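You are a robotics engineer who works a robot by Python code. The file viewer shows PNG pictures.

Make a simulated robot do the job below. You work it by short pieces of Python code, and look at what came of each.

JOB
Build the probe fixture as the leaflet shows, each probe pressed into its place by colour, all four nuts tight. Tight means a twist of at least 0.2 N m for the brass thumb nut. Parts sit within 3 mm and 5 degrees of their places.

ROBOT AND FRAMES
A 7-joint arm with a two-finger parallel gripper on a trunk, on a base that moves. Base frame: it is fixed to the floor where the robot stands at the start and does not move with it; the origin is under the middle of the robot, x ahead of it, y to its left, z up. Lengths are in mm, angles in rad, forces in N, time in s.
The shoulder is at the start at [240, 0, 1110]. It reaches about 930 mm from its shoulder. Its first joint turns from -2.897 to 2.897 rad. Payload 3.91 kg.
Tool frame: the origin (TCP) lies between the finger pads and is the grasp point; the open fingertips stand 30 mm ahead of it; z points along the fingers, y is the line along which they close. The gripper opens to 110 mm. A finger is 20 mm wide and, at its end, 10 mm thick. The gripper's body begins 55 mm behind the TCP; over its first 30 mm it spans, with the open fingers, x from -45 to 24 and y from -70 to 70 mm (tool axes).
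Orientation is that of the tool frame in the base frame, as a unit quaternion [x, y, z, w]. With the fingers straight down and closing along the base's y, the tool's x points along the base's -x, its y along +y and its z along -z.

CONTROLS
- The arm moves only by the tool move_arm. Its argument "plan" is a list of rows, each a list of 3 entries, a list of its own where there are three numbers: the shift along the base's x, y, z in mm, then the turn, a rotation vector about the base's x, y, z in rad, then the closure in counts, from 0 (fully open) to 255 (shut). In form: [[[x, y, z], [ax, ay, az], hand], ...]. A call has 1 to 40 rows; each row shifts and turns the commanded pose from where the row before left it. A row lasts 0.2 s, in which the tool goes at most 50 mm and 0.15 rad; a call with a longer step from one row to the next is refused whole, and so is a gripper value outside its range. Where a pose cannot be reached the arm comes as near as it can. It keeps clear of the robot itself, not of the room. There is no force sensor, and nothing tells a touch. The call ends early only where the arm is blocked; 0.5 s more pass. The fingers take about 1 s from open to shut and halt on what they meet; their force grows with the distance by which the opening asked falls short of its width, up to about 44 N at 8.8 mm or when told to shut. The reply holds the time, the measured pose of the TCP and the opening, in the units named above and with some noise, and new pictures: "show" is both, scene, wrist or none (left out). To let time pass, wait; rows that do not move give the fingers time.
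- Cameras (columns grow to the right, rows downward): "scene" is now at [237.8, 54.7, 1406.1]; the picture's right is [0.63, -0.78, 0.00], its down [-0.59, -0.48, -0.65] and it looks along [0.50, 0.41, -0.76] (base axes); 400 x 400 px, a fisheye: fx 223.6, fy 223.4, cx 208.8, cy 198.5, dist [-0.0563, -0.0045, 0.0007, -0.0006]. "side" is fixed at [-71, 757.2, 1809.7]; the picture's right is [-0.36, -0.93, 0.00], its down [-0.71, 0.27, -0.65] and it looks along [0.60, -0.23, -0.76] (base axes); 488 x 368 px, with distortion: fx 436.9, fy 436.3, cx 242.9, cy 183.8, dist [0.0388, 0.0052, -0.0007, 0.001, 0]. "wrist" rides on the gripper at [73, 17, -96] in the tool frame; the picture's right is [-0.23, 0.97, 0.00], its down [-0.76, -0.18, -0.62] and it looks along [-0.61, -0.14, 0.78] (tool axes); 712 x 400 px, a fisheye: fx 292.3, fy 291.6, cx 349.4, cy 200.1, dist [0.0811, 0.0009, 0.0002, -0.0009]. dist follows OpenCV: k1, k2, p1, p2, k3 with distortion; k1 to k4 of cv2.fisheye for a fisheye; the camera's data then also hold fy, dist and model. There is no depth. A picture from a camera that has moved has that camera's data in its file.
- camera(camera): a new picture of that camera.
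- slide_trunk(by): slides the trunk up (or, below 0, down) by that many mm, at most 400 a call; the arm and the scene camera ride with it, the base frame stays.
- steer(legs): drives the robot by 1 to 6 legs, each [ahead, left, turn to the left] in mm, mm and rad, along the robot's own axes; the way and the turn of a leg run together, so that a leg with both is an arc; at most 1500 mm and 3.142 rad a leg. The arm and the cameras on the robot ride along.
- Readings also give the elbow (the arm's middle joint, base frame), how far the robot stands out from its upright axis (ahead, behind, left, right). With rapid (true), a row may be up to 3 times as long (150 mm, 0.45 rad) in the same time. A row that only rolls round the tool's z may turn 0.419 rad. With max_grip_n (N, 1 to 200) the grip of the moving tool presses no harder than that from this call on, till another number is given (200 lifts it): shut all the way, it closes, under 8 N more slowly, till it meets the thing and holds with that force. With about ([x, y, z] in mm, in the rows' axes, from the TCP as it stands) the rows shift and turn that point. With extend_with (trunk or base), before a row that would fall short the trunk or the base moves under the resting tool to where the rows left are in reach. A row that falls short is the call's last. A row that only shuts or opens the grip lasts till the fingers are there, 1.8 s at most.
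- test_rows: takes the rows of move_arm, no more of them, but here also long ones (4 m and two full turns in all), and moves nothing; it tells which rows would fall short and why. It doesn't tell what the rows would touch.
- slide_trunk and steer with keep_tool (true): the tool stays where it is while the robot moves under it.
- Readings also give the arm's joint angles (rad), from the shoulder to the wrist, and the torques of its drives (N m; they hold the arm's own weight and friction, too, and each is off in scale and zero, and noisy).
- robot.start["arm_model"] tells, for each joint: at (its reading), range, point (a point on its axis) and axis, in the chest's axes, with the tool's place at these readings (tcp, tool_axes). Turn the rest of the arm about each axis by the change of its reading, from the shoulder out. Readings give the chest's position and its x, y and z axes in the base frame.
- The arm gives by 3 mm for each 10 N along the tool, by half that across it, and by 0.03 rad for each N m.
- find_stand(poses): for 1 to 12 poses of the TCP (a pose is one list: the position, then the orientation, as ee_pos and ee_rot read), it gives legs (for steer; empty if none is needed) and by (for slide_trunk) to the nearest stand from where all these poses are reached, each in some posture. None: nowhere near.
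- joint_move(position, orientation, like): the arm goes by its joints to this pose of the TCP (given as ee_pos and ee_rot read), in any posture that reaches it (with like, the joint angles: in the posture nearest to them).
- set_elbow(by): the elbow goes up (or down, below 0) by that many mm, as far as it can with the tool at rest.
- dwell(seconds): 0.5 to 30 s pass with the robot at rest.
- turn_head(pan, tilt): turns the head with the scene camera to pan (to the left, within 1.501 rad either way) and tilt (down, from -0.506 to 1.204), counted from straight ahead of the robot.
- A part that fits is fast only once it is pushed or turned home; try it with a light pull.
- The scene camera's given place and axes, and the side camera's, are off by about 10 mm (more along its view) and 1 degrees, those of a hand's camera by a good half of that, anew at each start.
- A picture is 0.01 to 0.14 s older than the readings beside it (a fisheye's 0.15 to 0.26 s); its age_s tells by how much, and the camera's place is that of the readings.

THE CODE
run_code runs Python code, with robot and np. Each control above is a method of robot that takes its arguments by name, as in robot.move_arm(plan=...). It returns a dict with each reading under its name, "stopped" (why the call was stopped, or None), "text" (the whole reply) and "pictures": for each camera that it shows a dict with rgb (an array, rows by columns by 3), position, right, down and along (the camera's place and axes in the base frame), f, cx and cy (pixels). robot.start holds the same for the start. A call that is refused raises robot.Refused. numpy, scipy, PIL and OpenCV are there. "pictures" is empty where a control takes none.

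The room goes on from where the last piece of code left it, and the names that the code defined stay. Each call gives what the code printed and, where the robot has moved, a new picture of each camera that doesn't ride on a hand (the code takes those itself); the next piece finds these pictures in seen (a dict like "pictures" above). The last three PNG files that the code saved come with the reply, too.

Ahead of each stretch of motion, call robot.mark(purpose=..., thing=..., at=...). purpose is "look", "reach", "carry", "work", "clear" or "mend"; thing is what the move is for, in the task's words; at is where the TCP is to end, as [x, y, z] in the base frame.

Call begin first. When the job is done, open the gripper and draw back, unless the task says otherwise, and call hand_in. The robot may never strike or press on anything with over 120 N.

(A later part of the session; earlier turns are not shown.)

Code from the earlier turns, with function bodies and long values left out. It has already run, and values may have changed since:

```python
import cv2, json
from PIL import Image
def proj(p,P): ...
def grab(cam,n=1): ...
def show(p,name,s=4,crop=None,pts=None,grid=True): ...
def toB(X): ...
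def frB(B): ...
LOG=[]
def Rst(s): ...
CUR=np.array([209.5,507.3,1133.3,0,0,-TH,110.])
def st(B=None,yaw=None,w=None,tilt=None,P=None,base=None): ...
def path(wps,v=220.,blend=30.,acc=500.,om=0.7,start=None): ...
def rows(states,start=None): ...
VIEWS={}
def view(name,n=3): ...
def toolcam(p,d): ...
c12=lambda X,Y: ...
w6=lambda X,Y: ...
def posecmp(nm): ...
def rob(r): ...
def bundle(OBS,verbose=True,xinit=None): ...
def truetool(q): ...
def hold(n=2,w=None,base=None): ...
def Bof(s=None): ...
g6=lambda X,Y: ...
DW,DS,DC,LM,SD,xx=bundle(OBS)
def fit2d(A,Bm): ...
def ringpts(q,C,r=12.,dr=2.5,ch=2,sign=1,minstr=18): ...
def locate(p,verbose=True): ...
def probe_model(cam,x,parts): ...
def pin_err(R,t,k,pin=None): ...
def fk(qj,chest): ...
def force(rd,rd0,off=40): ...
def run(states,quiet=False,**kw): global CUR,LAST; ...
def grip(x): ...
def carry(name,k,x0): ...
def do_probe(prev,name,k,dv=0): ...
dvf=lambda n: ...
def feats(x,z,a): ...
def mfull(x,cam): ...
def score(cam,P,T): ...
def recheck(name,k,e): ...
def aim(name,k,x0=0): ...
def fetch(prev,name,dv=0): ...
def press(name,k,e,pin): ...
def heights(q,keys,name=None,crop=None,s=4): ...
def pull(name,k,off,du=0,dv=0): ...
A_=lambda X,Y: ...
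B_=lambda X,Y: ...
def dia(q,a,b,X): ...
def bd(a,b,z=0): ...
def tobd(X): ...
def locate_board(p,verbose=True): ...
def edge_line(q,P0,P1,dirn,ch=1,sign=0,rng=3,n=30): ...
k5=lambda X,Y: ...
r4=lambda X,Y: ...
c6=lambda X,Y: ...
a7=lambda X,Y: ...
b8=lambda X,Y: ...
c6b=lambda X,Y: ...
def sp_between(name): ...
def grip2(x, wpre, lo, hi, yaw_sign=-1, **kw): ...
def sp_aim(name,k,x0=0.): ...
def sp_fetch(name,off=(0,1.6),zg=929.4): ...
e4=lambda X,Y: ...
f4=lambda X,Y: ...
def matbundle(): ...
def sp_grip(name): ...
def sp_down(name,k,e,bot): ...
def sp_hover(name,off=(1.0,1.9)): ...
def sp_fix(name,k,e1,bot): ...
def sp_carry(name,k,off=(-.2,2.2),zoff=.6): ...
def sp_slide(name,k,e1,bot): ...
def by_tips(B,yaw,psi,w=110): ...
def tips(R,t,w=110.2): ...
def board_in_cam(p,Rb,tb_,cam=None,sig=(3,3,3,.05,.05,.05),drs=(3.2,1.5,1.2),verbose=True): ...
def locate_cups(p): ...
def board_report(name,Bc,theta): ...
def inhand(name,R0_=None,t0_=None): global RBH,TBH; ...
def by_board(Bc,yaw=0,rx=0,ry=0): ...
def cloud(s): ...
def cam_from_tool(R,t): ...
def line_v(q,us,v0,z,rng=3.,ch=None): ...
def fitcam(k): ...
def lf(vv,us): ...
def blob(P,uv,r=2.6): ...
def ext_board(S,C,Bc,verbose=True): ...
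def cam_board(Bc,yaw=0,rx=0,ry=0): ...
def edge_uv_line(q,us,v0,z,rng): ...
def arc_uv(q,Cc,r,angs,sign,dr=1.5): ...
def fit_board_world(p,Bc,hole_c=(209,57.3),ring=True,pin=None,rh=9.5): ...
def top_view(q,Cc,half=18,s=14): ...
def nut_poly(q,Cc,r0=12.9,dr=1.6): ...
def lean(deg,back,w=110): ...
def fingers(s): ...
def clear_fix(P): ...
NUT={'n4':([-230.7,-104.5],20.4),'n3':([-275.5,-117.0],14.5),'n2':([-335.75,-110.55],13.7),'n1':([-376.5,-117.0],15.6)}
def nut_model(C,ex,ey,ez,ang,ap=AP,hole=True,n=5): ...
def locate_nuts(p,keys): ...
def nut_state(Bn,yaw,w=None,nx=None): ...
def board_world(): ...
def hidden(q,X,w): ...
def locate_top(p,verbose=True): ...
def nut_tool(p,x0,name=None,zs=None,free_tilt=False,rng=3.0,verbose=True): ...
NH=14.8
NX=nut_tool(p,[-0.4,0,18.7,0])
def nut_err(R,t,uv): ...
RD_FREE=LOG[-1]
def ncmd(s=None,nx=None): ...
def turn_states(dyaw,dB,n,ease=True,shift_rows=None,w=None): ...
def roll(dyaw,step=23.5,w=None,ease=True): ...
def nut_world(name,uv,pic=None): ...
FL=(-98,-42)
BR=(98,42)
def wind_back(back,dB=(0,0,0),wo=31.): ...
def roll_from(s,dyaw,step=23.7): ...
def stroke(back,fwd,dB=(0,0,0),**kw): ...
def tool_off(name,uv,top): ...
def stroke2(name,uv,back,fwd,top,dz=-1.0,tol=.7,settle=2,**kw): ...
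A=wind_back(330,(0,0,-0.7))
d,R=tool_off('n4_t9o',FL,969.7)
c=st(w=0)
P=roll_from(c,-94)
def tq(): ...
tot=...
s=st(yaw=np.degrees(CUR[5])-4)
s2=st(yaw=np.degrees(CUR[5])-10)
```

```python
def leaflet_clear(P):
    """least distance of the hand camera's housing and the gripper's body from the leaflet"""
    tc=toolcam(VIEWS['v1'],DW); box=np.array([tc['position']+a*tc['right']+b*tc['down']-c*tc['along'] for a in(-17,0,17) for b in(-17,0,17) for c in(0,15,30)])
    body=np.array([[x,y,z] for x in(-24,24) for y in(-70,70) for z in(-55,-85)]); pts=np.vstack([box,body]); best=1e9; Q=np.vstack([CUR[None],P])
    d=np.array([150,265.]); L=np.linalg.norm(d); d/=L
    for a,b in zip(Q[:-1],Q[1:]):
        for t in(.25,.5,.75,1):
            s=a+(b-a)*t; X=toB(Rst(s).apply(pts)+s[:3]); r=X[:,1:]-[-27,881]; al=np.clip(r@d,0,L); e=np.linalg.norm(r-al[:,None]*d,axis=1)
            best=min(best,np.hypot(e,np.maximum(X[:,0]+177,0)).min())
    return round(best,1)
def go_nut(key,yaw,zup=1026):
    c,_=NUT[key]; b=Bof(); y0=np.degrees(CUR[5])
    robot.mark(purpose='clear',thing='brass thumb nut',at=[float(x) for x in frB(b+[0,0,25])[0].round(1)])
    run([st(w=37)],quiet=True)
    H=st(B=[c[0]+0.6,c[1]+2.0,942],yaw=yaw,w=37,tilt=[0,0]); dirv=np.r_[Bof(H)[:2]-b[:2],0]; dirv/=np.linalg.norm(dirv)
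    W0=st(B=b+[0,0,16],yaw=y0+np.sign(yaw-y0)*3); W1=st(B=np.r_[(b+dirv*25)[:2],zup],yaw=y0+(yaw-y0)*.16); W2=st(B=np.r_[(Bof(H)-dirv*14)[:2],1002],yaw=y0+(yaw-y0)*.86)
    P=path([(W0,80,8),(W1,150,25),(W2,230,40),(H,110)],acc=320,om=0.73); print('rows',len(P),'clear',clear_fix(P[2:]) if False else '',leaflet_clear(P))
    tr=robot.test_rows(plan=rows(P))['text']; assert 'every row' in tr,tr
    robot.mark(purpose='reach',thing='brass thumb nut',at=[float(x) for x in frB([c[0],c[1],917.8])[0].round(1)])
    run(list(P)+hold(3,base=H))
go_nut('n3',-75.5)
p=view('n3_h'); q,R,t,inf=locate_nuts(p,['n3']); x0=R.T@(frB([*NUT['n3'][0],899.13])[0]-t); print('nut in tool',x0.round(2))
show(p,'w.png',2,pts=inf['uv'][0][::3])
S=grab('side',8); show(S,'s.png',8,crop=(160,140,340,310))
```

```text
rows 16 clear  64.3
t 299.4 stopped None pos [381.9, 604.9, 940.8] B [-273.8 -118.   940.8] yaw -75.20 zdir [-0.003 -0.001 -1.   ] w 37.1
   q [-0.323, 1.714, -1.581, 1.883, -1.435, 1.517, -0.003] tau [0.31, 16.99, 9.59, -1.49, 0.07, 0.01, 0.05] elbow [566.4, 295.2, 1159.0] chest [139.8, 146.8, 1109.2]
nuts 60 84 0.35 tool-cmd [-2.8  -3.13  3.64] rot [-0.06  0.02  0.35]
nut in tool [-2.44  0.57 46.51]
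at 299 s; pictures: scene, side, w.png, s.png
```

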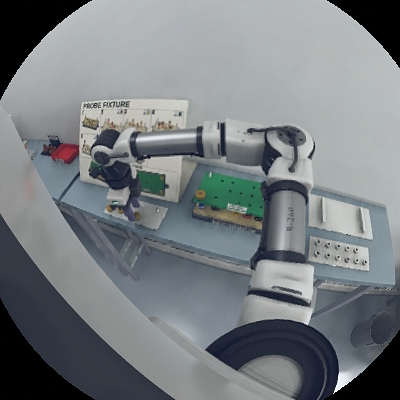

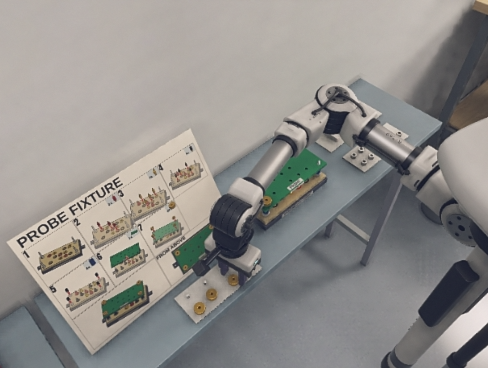

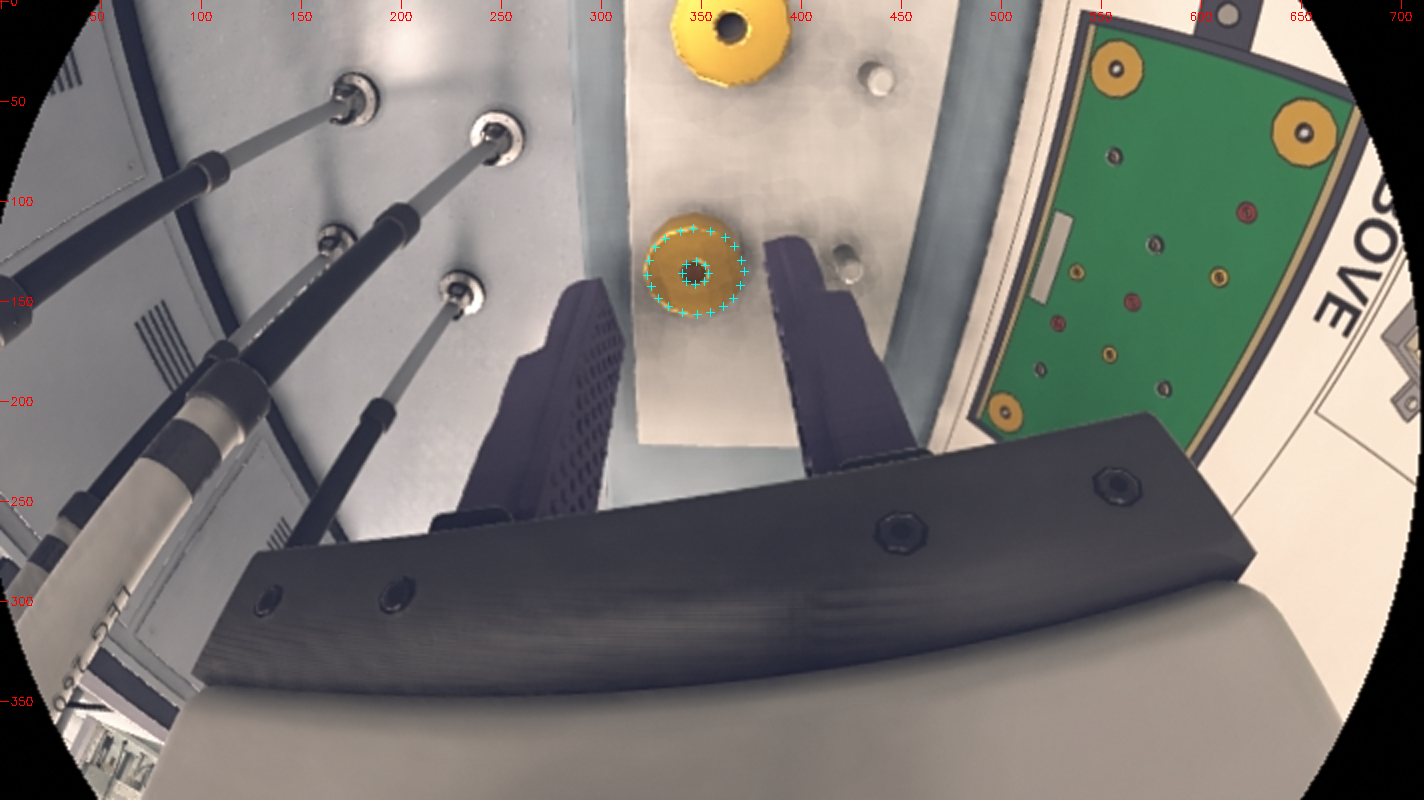

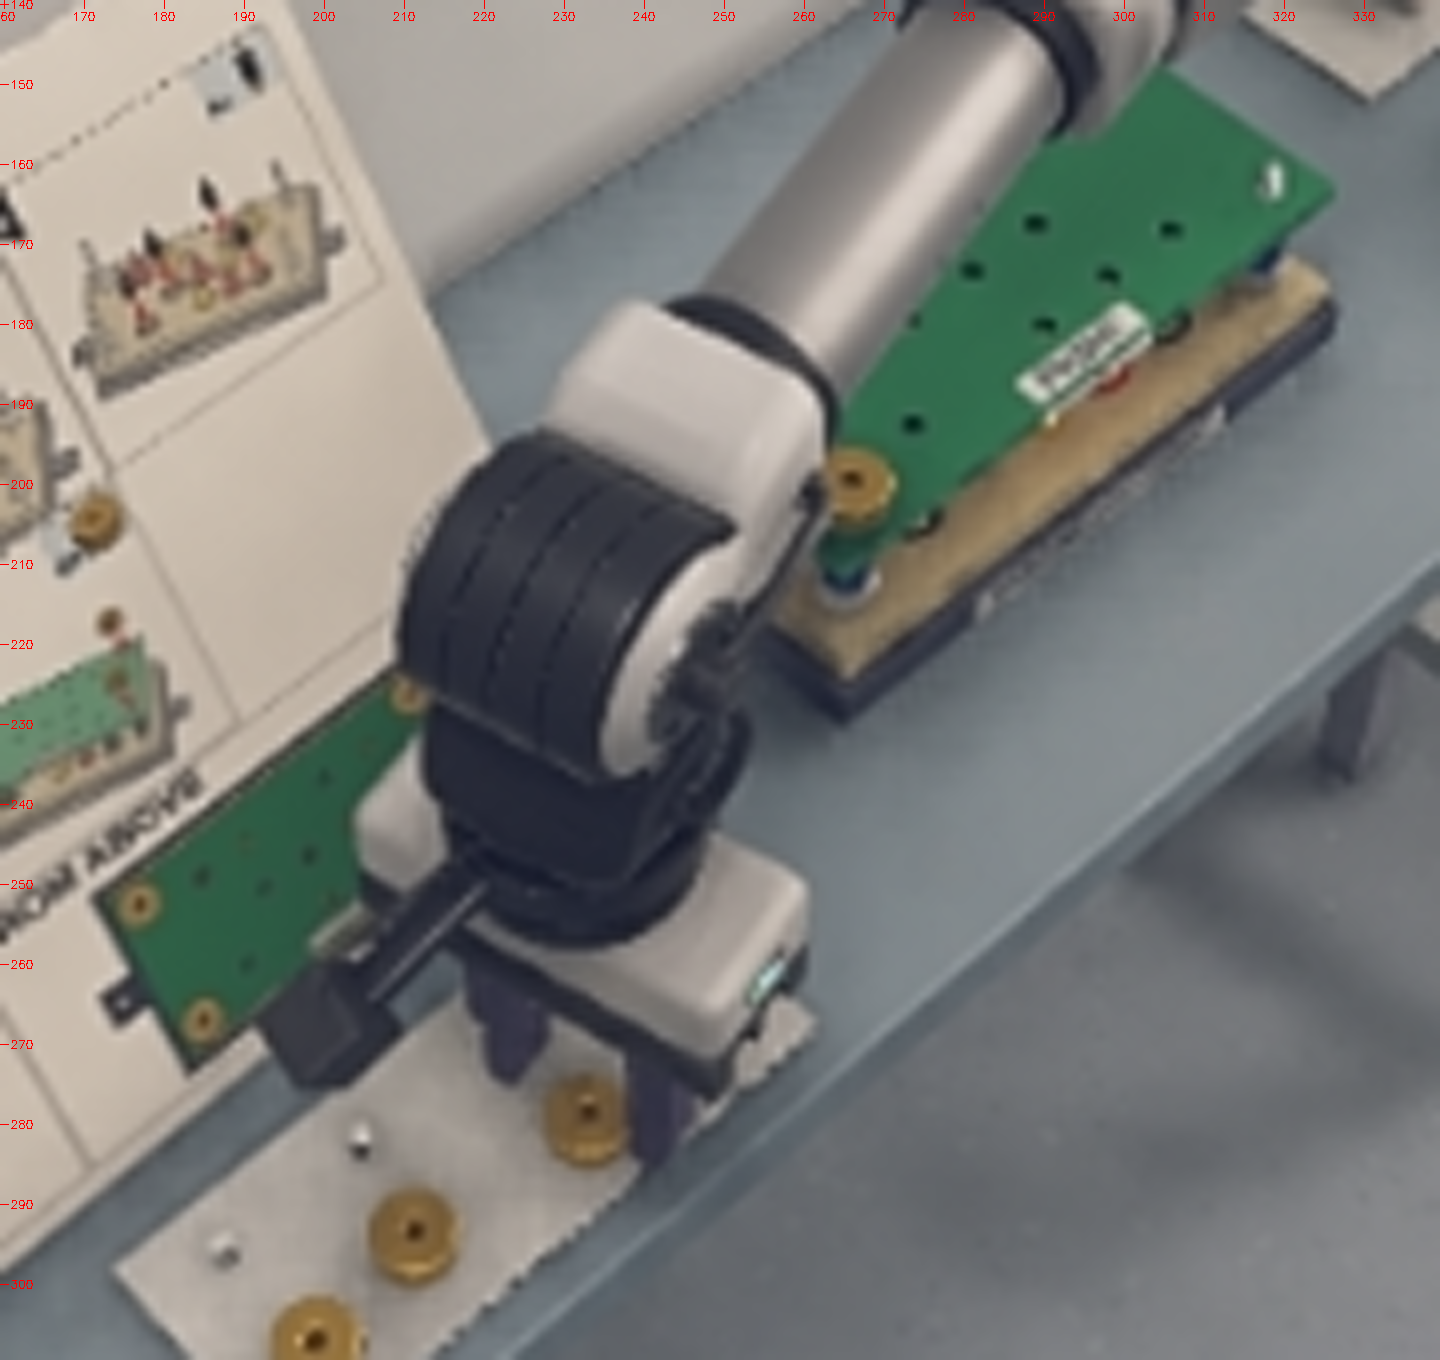

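```python
def down_on_nut(name):
    p=view(name+'_h2'); z=Bof()[2]-1.2-899.13; x=nut_tool(p,[0,0,z,0],rng=4.); R=Rst(CUR).as_matrix()
    G=st(P=CUR[:3]+R[:,0]*x[0]*.7+R[:,1]*x[1]*.7+[0,0,-(z-18.7)])
    run(list(path([G],v=60,acc=200))+hold(2,base=G),quiet=True)
    p=view(name+'_g'); return nut_tool(p,[0,0,18.7,x[3]],'w.png')
x=down_on_nut('n3')
```

```text
nut in tool [ 0.08  0.62 41.67  2.  ] 78 84 0.25
nut in tool [-0.49  0.05 18.7   1.47] 73 84 0.29
at 301 s; pictures: scene, side, w.png
```

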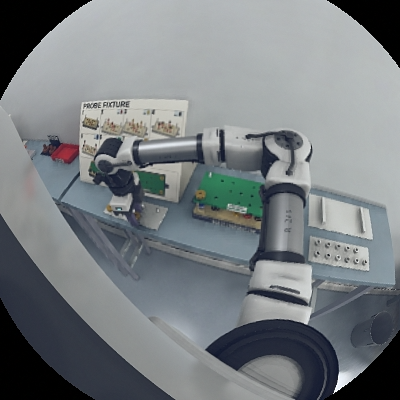

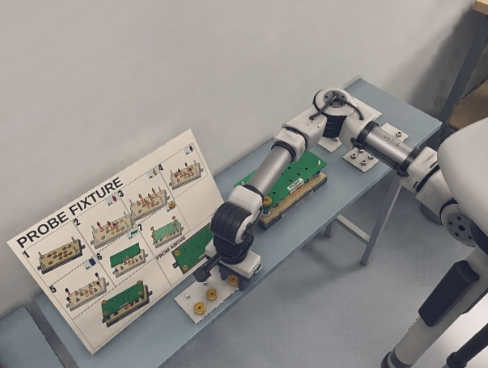

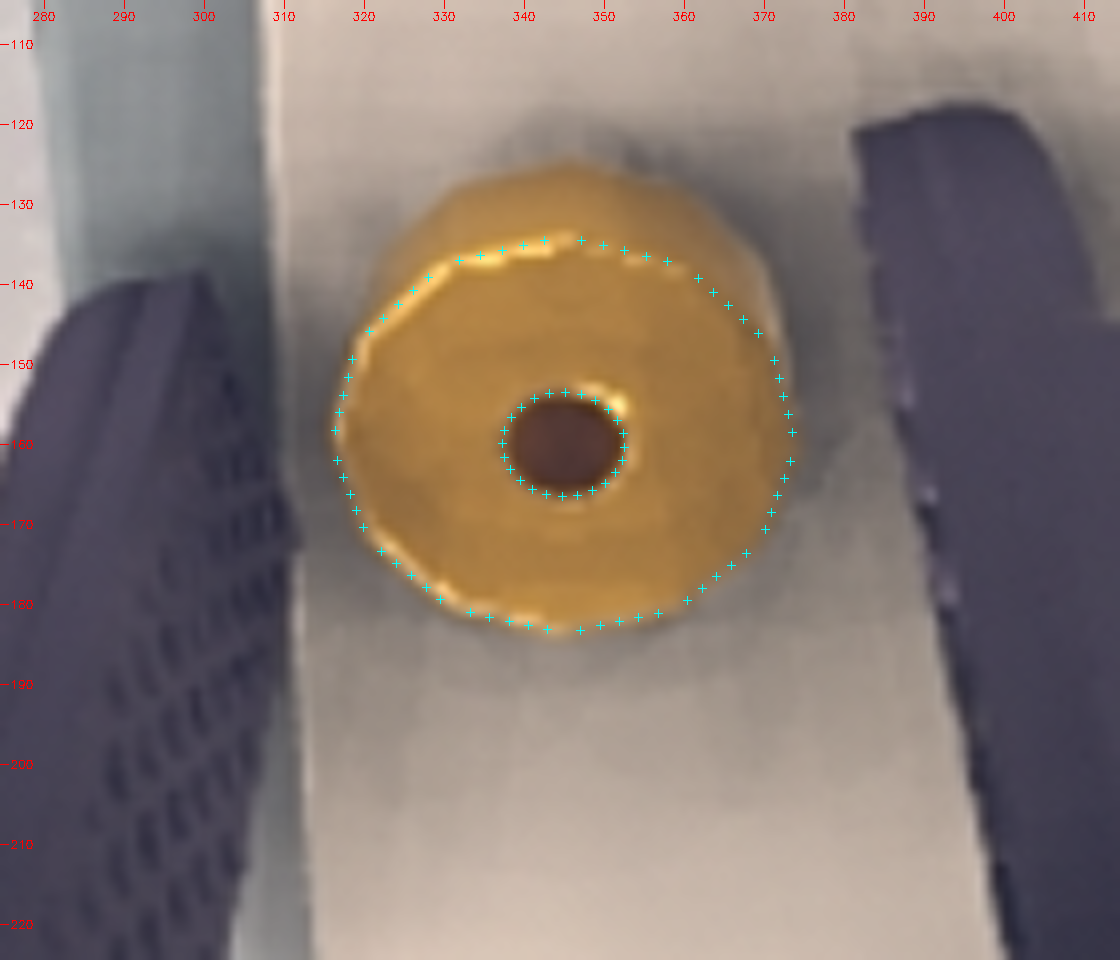

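```python
def carry_nut(name,uv,yaw,off=(0.9,1.7),zt=1024):
    global NX,RD_FREE
    r=run([st(w=0)],max_grip_n=20,quiet=True); print('grip',r['gripper_width']); assert 22<r['gripper_width']<27
    NX=nut_tool(view(name+'_c'),[-0.4,0,18.7,0]); b=Bof(); y0=np.degrees(CUR[5])
    H=nut_state([uv[0]+off[0],uv[1]+off[1],965.3+NH+5+1],yaw); h=Bof(H); dirv=np.r_[h[:2]-b[:2],0]; dirv/=np.linalg.norm(dirv)
    W1=st(B=np.r_[(b+dirv*12)[:2],1008],yaw=y0+(yaw-y0)*.18); W2=st(B=np.r_[(b+dirv*70)[:2],zt],yaw=y0+(yaw-y0)*.33); W3=st(B=np.r_[(h-dirv*8)[:2],zt],yaw=yaw-(yaw-y0)*.03)
    P=path([(W1,150,45),(W2,200,30),(W3,220,20),(H,60)],acc=300,om=0.73); print('rows',len(P),'clear',clear_fix(P),leaflet_clear(P))
    tr=robot.test_rows(plan=rows(P))['text']; assert 'every row' in tr,tr
    robot.mark(purpose='carry',thing='brass thumb nut',at=[float(x) for x in frB([uv[0],uv[1],991])[0].round(1)])
    run(list(P)+hold(4,base=H)); print(LAST["joints allow a turn about the tool's z of"]); RD_FREE=LOG[-1]
    p=view(name+'_s'); NX=nut_tool(p,NX); q,R,t=locate_top(p); show(p,'w.png',2); return nut_err(R,t,uv)
e=carry_nut('n3',BR,34)
```

```text
grip 24.2
nut in tool [-0.48 -0.41 18.7   2.9 ] 50 66 0.32
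rows 17 clear 5.8 58.4
t 306.4 stopped None pos [665.8, 316.2, 1003.8] B [  99.2   39.7 1003.8] yaw 34.09 zdir [ 0.003 -0.005 -1.   ] w 24.3
   q [0.595, 1.681, -1.391, 1.929, -1.407, 1.705, -2.763] tau [0.11, 15.83, 9.42, -1.73, 0.08, 0.08, 0.02] elbow [554.4, -25.5, 1159.2] chest [140.6, 149.2, 1110.5]
[5.934, -0.175]
nut in tool [-0.44 -0.21 18.7   0.53] 47 66 0.4
top: holes 9 edge pts 34 cost 5.1 tool-cmd [ 0.26 -3.05 -1.02] rot [-0.08 -0.35 -0.  ] sd [0.15 0.25 0.18]
nut bottom [  1.23  -1.54 970.28]
at 306 s; pictures: scene, side, w.png
```

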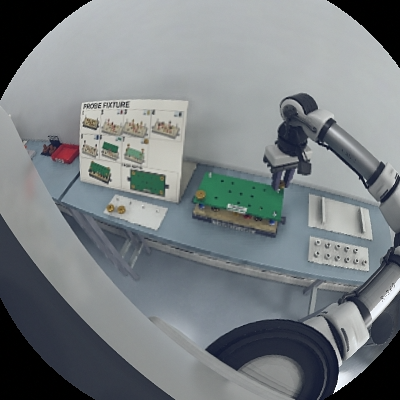

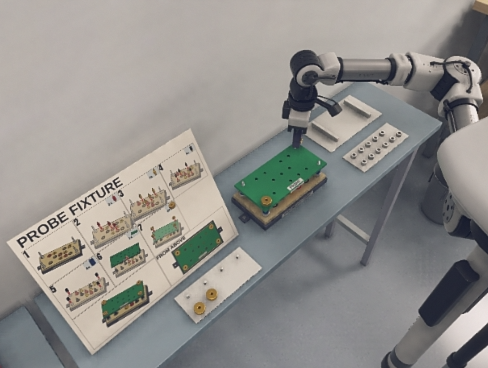

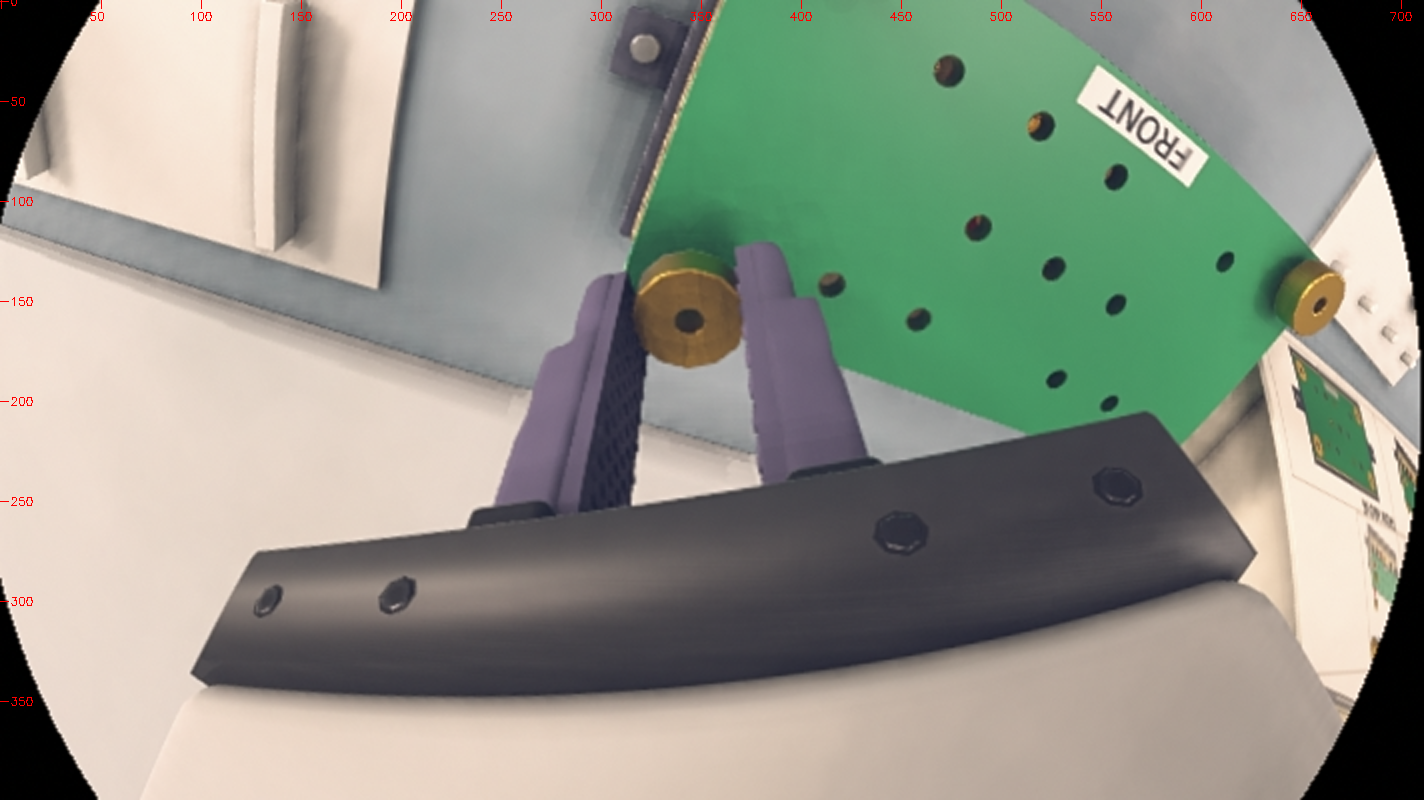

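```python
S=grab('side',16); C=grab('scene',16); ext_board(S,C,np.array([0,0,954.1]))
def check_nut(name,uv):
    p=view(name); q,R,t=locate_top(p,False); x=nut_tool(p,NX,verbose=False); e=nut_err(R,t,uv); F=force(LOG[-1],RD_FREE,30)
    print('   force',F,'tool-cmd',(toB(t)-toB(CUR[:3]))[0].round(2),'in hand',x.round(2),'w',LAST['gripper_width']); return e,F
def onto_tip(name,uv,e,g=.65):
    G0=st(B=Bof()-[e[0]*g,e[1]*g,e[2]-966.8]); G=st(B=Bof(G0)+[0,0,-3.5])
    run(list(path([(G0,12,.6),(G,10)],acc=80))+hold(2,base=G),quiet=True); return check_nut(name,uv)
e,F=onto_tip('n3_s2',BR,e)
```

```text
side 10 du,dv [0.69 0.92] yaw -0.02 rms 0.1
scene 9 du,dv [ 0.16 -0.49] yaw -0.13 rms 0.22
nut bottom [ -0.26   0.33 962.84]
   force [-0.08  0.51  0.15  0.05] tool-cmd [-0.41 -2.21 -1.47] in hand [-0.41 -0.22 18.7   0.42] w 24.3
at 308 s; pictures: scene, side
```

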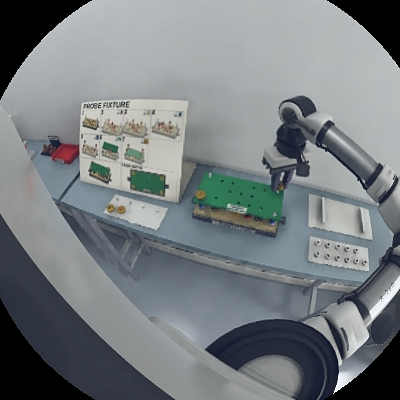

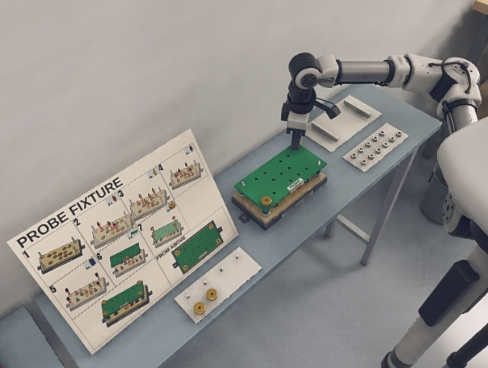

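```python
def to_thread(name,uv,e):
    G=st(B=Bof()-[e[0]*.4,e[1]*.4,e[2]-956.7])
    run(list(path([G],v=14,acc=100))+hold(1,base=G),quiet=True); return check_nut(name,uv)
e,F=to_thread('n3_s3',BR,e)
assert 956.5<e[2]<958.6
robot.mark(purpose='work',thing='brass thumb nut',at=[float(x) for x in CUR[:3].round(1)])
P=roll_from(CUR,-330); run(P+hold(2,base=P[-1])); print(force(LOG[-1],RD_FREE,30))
n=nut_world('n3_t1',BR,'w.png')
```

```text
nut bottom [  0.1    0.01 957.86]
   force [ 0.17  1.08 -1.37 -0.  ] tool-cmd [-0.13 -2.42 -0.32] in hand [-0.82 -0.29 18.7  -4.69] w 23.4
t 312.1 stopped None pos [667.4, 316.6, 988.9] B [ 99.4  41.3 988.9] yaw 64.34 zdir [ 0.001 -0.002 -1.   ] w 23.3
   q [0.614, 1.927, -1.592, 1.932, -1.246, 1.429, 2.936] tau [0.59, 16.66, 9.5, -2.64, 0.52, 0.71, 0.03] elbow [533.8, -20.5, 1233.6] chest [140.7, 149.1, 1110.0]
[-1.42  2.49 -3.11 -0.01]
top: holes 3 edge pts 23 cost 0.8 tool-cmd [-0.02 -2.15 -2.32] rot [ 0.1  -0.19  0.31] sd [0.3  0.33 0.3 ]
n3_t1 nut top 971.64 gap 2.74 flats at 27.2, to pads -7.1 side 0.02 54 62 0.3 | stud in tool [-0.23 -0.09 17.71] w 23.3 tau7 0.03
at 312 s; pictures: scene, side, w.png
```

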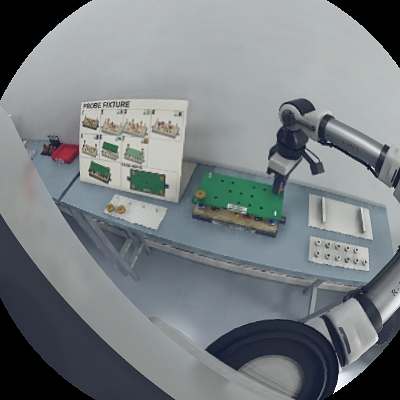

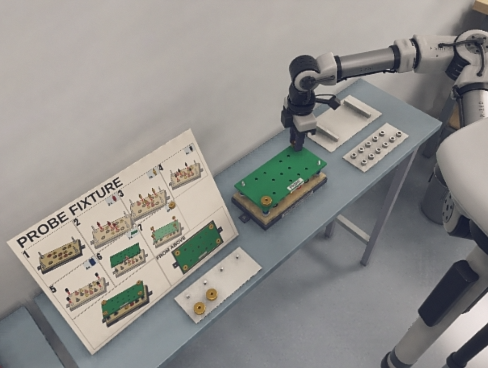

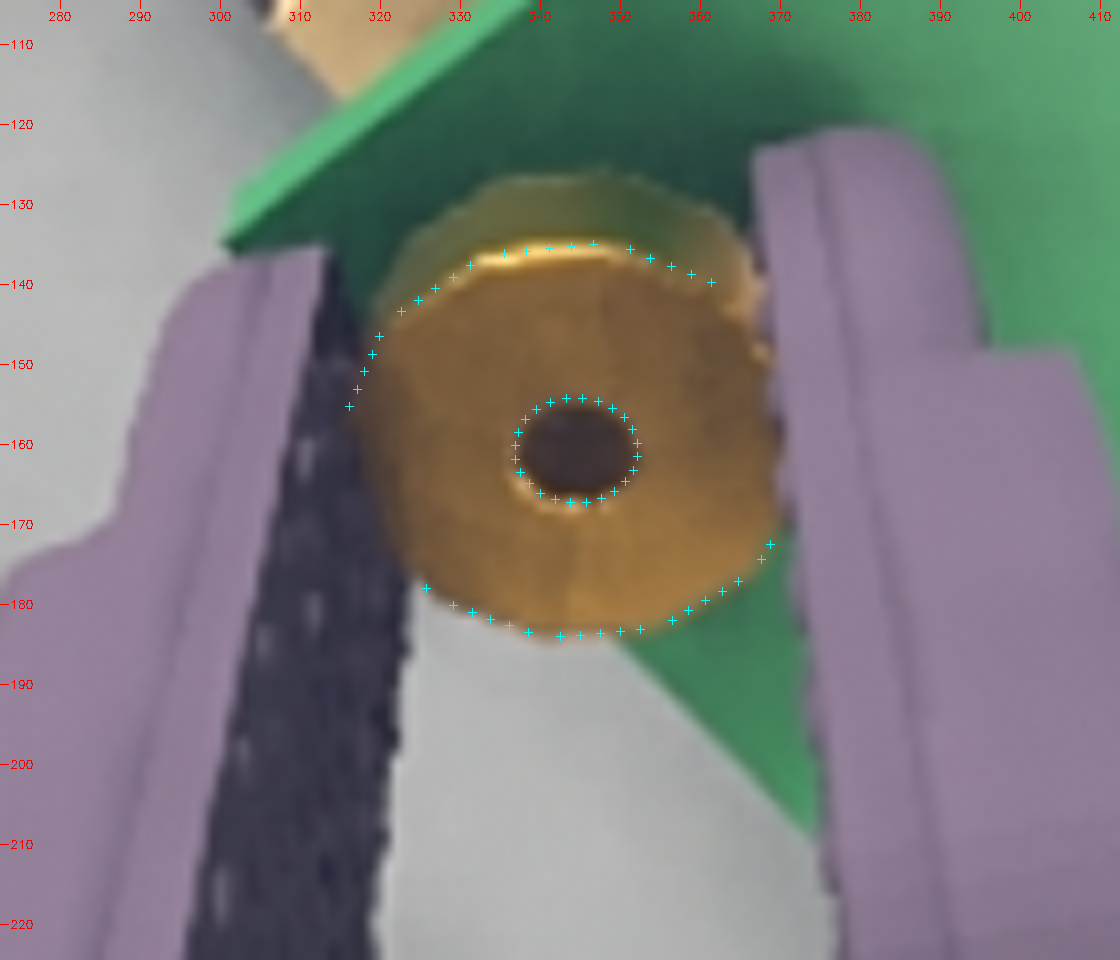

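```python
def hole_pic(names,file='w.png'):
    ims=[]
    for k in names:
        p=VIEWS[k]; x=nut_tool(p,[0,0,18.0,0],verbose=False); c=proj(toolcam(p,DW),x[:3])[0]
        M=np.array([[14.,0,168-14*c[0]],[0,14.,168-14*c[1]]]); im=cv2.warpAffine(p['rgb'],M,(336,336),flags=cv2.INTER_CUBIC); cv2.putText(im,k,(5,20),0,.6,(255,255,255),1); ims.append(im)
    rws=[np.hstack((ims[i:i+4]+[np.zeros_like(ims[0])]*3)[:4]) for i in range(0,len(ims),4)]
    Image.fromarray(np.vstack(rws)).save(file)
stroke2('n3_t2',BR,330,330,971.5,dz=-0.3); n=nut_world('n3_t2',BR); assert abs(tq())<.1
stroke2('n3_t3',BR,330,330,970.6,dz=-0.9); n=nut_world('n3_t3',BR)
hole_pic(['n4_t6','n4_t7','n4_t8','n4_v1','n3_t1','n3_t2','n3_t3'])
```

```text
stud in tool before closing [-1.19  0.06 18.54] q7 -2.759 elbow 1130.3
t 321.3 stopped None pos [667.1, 317.8, 988.1] B [ 98.2  41.5 988.1] yaw 64.26 zdir [-0.001  0.002 -1.   ] w 24.6
   q [0.611, 1.934, -1.604, 1.93, -1.239, 1.415, 2.93] tau [-1.26, 16.86, 11.58, -3.02, 0.48, -0.18, 0.01] elbow [537.2, -16.3, 1239.6] chest [140.3, 148.0, 1111.4]
[ 1.91  0.09 -5.48  0.01]
top: holes 3 edge pts 23 cost 1.4 tool-cmd [ 0.28 -2.69 -2.23] rot [-0.09 -0.11  0.23] sd [0.3  0.33 0.3 ]
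n3_t2 nut top 971.14 gap 2.24 flats at 27.1, to pads -7.1 side -0.01 61 68 0.27 | stud in tool [ 0.31  0.04 18.01] w 24.6 tau7 0.01
stud in tool before closing [ 0.65  0.31 19.41] q7 -2.77 elbow 1137.4
t 330.6 stopped None pos [667.2, 317.5, 988.0] B [ 98.5  41.5 988. ] yaw 64.18 zdir [-0.002 -0.004 -1.   ] w 24.9
   q [0.609, 1.934, -1.607, 1.932, -1.241, 1.415, 2.932] tau [-1.16, 15.49, 10.05, -2.67, 0.53, -0.22, -0.04] elbow [536.6, -16.3, 1240.3] chest [139.8, 146.1, 1111.9]
[ 2.04  0.03 -0.91  0.06]
top: holes 3 edge pts 23 cost 1.4 tool-cmd [ 0.61 -2.12 -1.94] rot [-0.06 -0.2   0.16] sd [0.3  0.33 0.3 ]
n3_t3 nut top 970.16 gap 1.26 flats at 25.3, to pads -8.9 side -0.12 63 70 0.32 | stud in tool [-0.17  0.13 18.38] w 24.9 tau7 -0.04
at 331 s; pictures: scene, side, w.png
```

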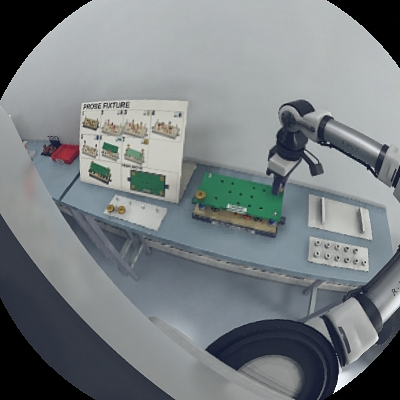

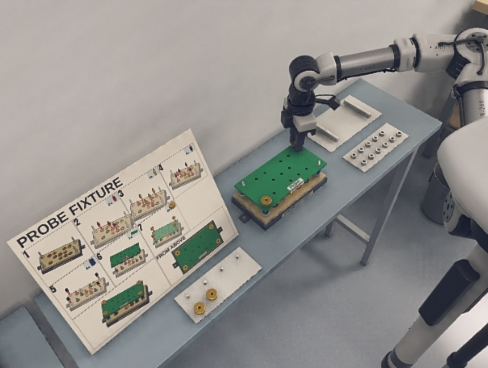

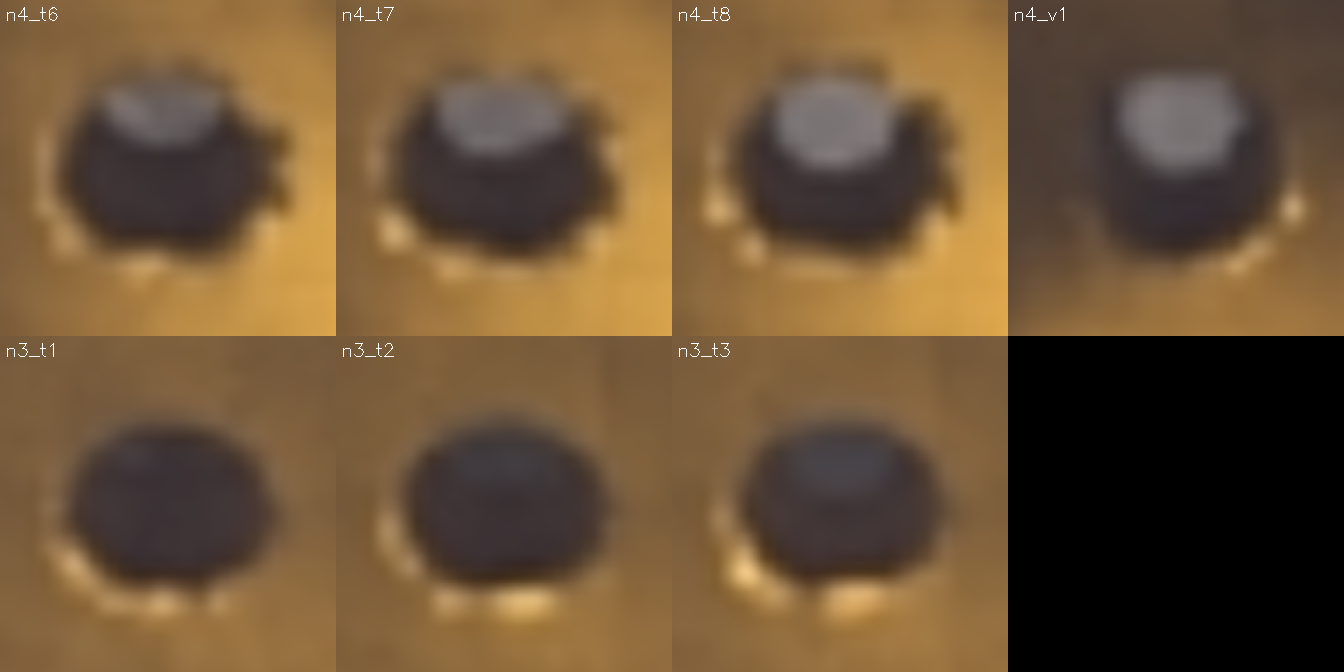

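```python
stroke2('n3_t4',BR,330,330,970.0,dz=-0.9); n=nut_world('n3_t4',BR); assert abs(tq())<.1
def last_stroke(name,uv,back,first,bite=35.,dz=-0.6,maxtot=None):
    A=wind_back(back,(0,0,dz)); run(A+hold(2,base=A[-1]),quiet=True)
    d,R=tool_off(name+'_o',uv,969.3); print('stud in tool',d.round(2)); pre=[]
    if np.hypot(d[0],d[1])>1.0: pre=[st(P=CUR[:3]+(R[:,0]*d[0]+R[:,1]*d[1])*.6)]
    c=st(w=0,base=pre[-1] if pre else None); run(pre+[c]+roll_from(c,-first),quiet=True); tot=first; maxtot=back-12 if maxtot is None else maxtot
    while True:
        x=nut_tool(view(name+'_%d'%tot),[0,0,18.5,0],verbose=False); print('turned',tot,'tau7',tq(),'w',LAST['gripper_width'],'in hand',x.round(1))
        if tq()>.105 or tot+bite>maxtot: return tot
        y=np.degrees(CUR[5]); run([st(yaw=y-bite/2),st(yaw=y-bite)],quiet=True); tot+=bite
tot=last_stroke('n3_t5',BR,330,118)
```

```text
stud in tool before closing [-0.24  0.08 18.53] q7 -2.768 elbow 1138.3
t 340.0 stopped None pos [666.7, 317.4, 987.7] B [ 98.4  41.  987.7] yaw 64.26 zdir [ 0.001 -0.002 -1.   ] w 23.4
   q [0.611, 1.957, -1.618, 1.932, -1.225, 1.396, 2.923] tau [-0.21, 15.64, 8.7, -3.58, 0.02, 0.2, -0.04] elbow [535.6, -15.7, 1244.8] chest [139.7, 148.7, 1108.5]
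[-0.7  -0.82  0.64  0.06]
top: holes 3 edge pts 23 cost 1.2 tool-cmd [ 0.32 -2.12 -2.06] rot [-0.04 -0.18  0.22] sd [0.3  0.33 0.29]
n3_t4 nut top 969.17 gap 0.27 flats at 25.9, to pads -8.4 side 0.01 58 63 0.22 | stud in tool [ 0.1  -0.   18.35] w 23.4 tau7 -0.04
stud in tool [-0.24  0.05 18.57]
turned 118 tau7 0.01 w 24.9 in hand [-0.1 -0.2 18.5 -7.2]
turned 153.0 tau7 0.24 w 23.5 in hand [ 0.3  0.  18.5  8.9]
at 348 s; pictures: scene, side
```

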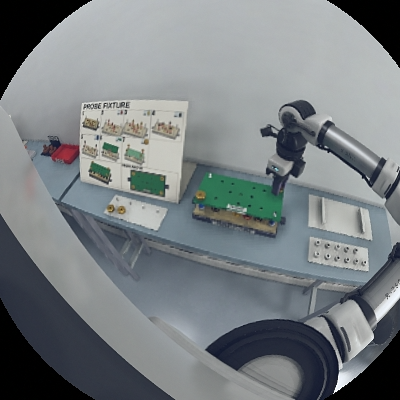

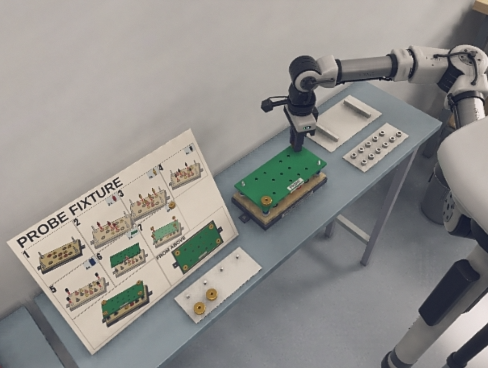

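```python
def nip(deg=8):
    y=np.degrees(CUR[5]); q0=LAST['joint angles'][6]
    run([st(),st(yaw=y-deg*.45),st(yaw=y-deg)],max_grip_n=200,quiet=True); print('tau7',tq(),'joint moved %.1f of %.1f deg'%(np.degrees(LAST['joint angles'][6]-q0),deg),'w',LAST['gripper_width'],'yaw',round(np.degrees(CUR[5]),1))
nip(8); n=nut_world('n3_v1',BR,'w.png')
```

```text
tau7 0.29 joint moved 7.6 of 8.0 deg w 23.0 yaw -127.0
top: holes 9 edge pts 28 cost 9.9 tool-cmd [ 0.82 -2.51 -1.1 ] rot [0.45 0.16 1.1 ] sd [0.14 0.19 0.18]
n3_v1 nut top 969.45 gap 0.55 flats at 3.4, to pads 9.3 side 0.08 51 62 0.31 | stud in tool [ 0.36 -0.03 18.42] w 23.0 tau7 0.29
at 349 s; pictures: scene, side, w.png
```

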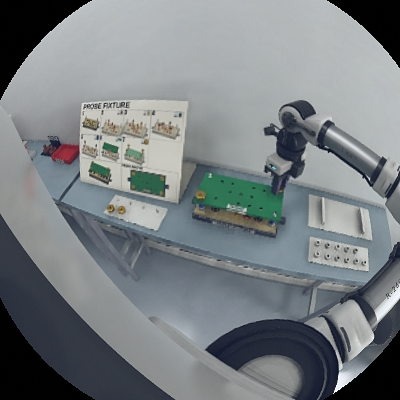

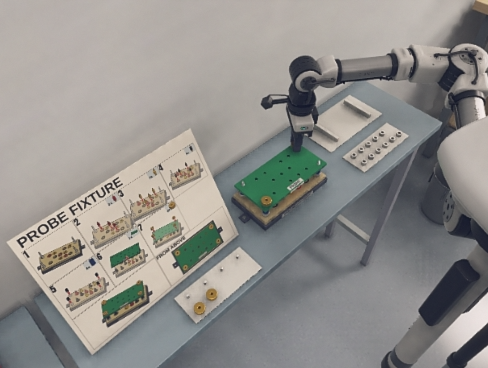

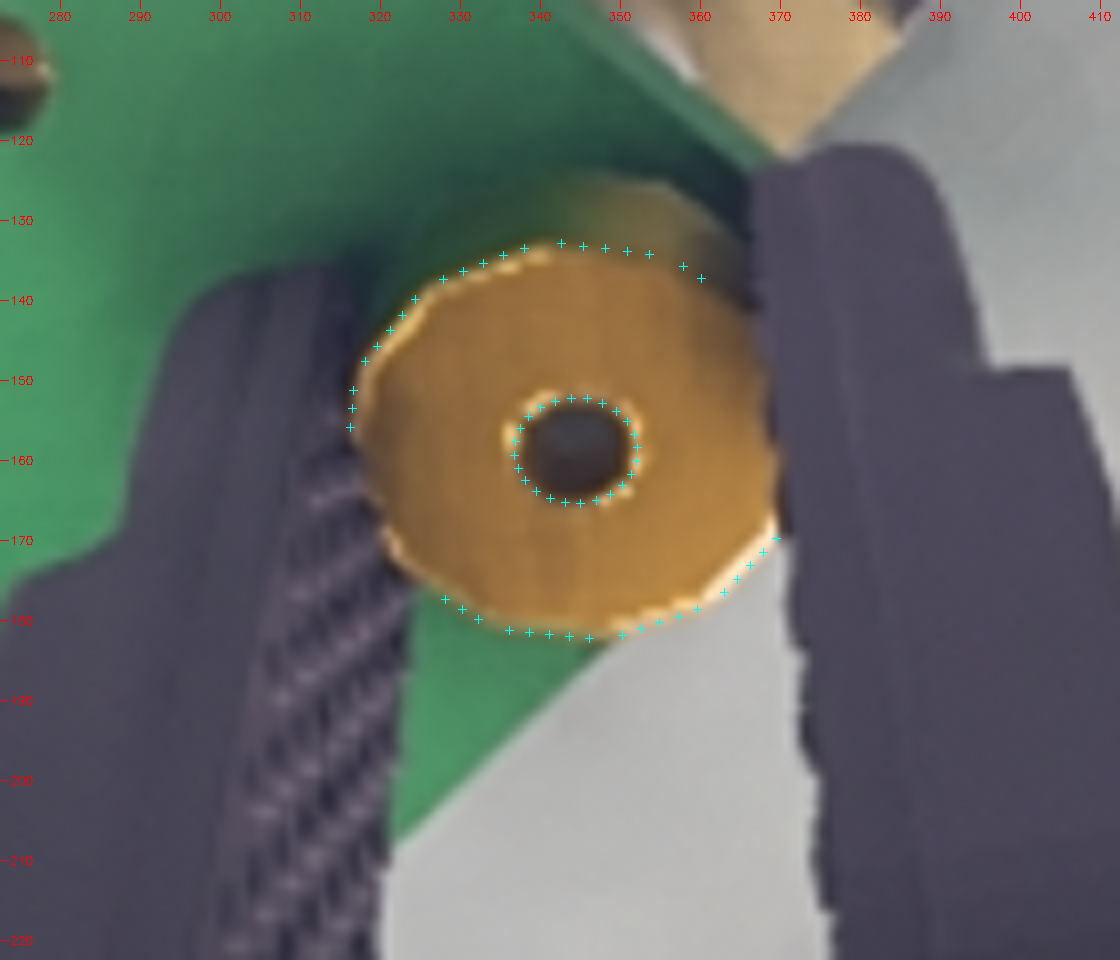

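```python
y=np.degrees(CUR[5]); q0=LAST['joint angles'][6]
run([st(yaw=y-5),st(yaw=y-10)],quiet=True); print('tau7',tq(),np.degrees(LAST['joint angles'][6]-q0),LAST['gripper_width'])
n=nut_world('n3_v2',BR,'w.png')
```

```text
tau7 0.54 9.339212060632418 23.0
top: holes 11 edge pts 28 cost 48.2 tool-cmd [ 0.89 -2.82 -1.31] rot [0.55 0.17 2.48] sd [0.14 0.17 0.17]
n3_v2 nut top 969.66 gap 0.76 flats at 24.9, to pads 9.4 side 0.16 55 62 0.3 | stud in tool [ 0.59  0.08 18.01] w 23.0 tau7 0.54
at 350 s; pictures: scene, side, w.png
```

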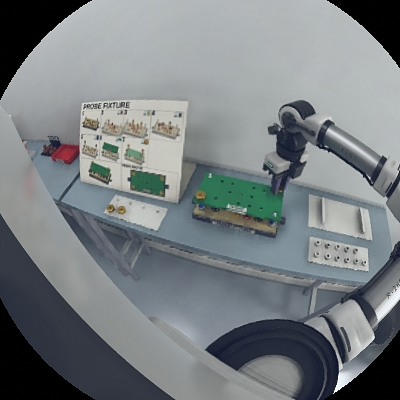

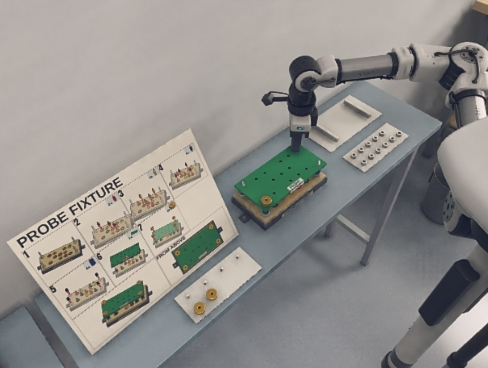

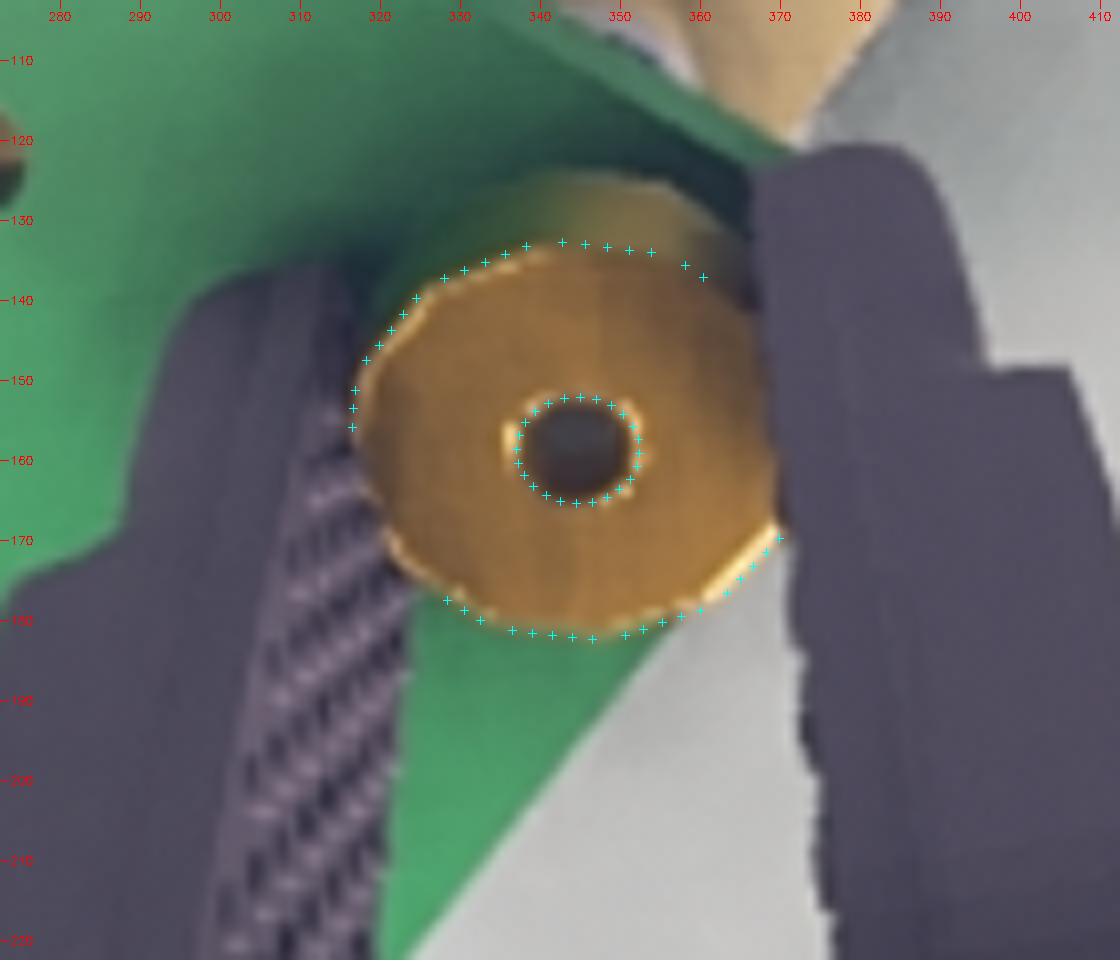

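```python
def go_nut(key,yaw,zup=1026):
    c,_=NUT[key]; b=Bof(); y0=np.degrees(CUR[5]); o=st(w=37)
    H=st(B=[c[0]+0.6,c[1]+2.0,942],yaw=yaw,w=37,tilt=[0,0]); dirv=np.r_[Bof(H)[:2]-b[:2],0]; dirv/=np.linalg.norm(dirv)
    W0=st(B=b+[0,0,16],yaw=y0+np.sign(yaw-y0)*2,w=37); W1=st(B=np.r_[(b+dirv*25)[:2],zup],yaw=y0+(yaw-y0)*.12,w=37); W2=st(B=np.r_[(Bof(H)-dirv*18)[:2],1015],yaw=y0+(yaw-y0)*.88,w=37)
    P=path([(W0,80,8),(W1,150,25),(W2,230,50),(H,110)],acc=320,om=0.73,start=o); lc=leaflet_clear(P)
    far=[s for s in P if np.linalg.norm(Bof(s)[:2]-b[:2])>20 and Bof(s)[0]>-150]; zmin=min(Bof(s)[2]-30 for s in far); print('rows',len(P),'leaflet',lc,'lowest tips over the fixture',round(zmin)); assert lc>25 and zmin>978
    tr=robot.test_rows(plan=rows([o]+list(P)))['text']; assert 'every row' in tr,tr
    robot.mark(purpose='clear',thing='brass thumb nut',at=[float(x) for x in frB(b+[0,0,25])[0].round(1)])
    run([o],quiet=True); assert LAST['gripper_width']>30
    robot.mark(purpose='reach',thing='brass thumb nut',at=[float(x) for x in frB([c[0],c[1],917.8])[0].round(1)])
    run(list(P)+hold(4,base=H))
go_nut('n2',-46.3)
p=view('n2_h'); show(p,'s.png',2); x=nut_tool(p,[0,0,41.7,0],rng=4.); assert np.hypot(x[0],x[1])<3
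x=down_on_nut('n2')
```

```text
rows 16 leaflet 47.5 lowest tips over the fixture 990
t 354.8 stopped None pos [367.0, 664.2, 942.2] B [-334.4 -110.   942.2] yaw -46.09 zdir [ 0.004 -0.003 -1.   ] w 36.9
   q [-0.49, 1.724, -1.623, 1.679, -1.422, 1.506, -0.555] tau [0.26, 18.05, 9.56, -1.62, 0.06, 0.03, 0.01] elbow [537.2, 345.1, 1167.5] chest [139.8, 147.7, 1111.5]
nut in tool [ 0.15 -0.59 41.7   1.72] 58 84 0.28
nut in tool [ 0.1  -0.5  41.67  3.93] 57 84 0.43
nut in tool [-0.25  0.36 18.7  -0.1 ] 80 84 0.2
at 356 s; pictures: scene, side, s.png, w.png
```

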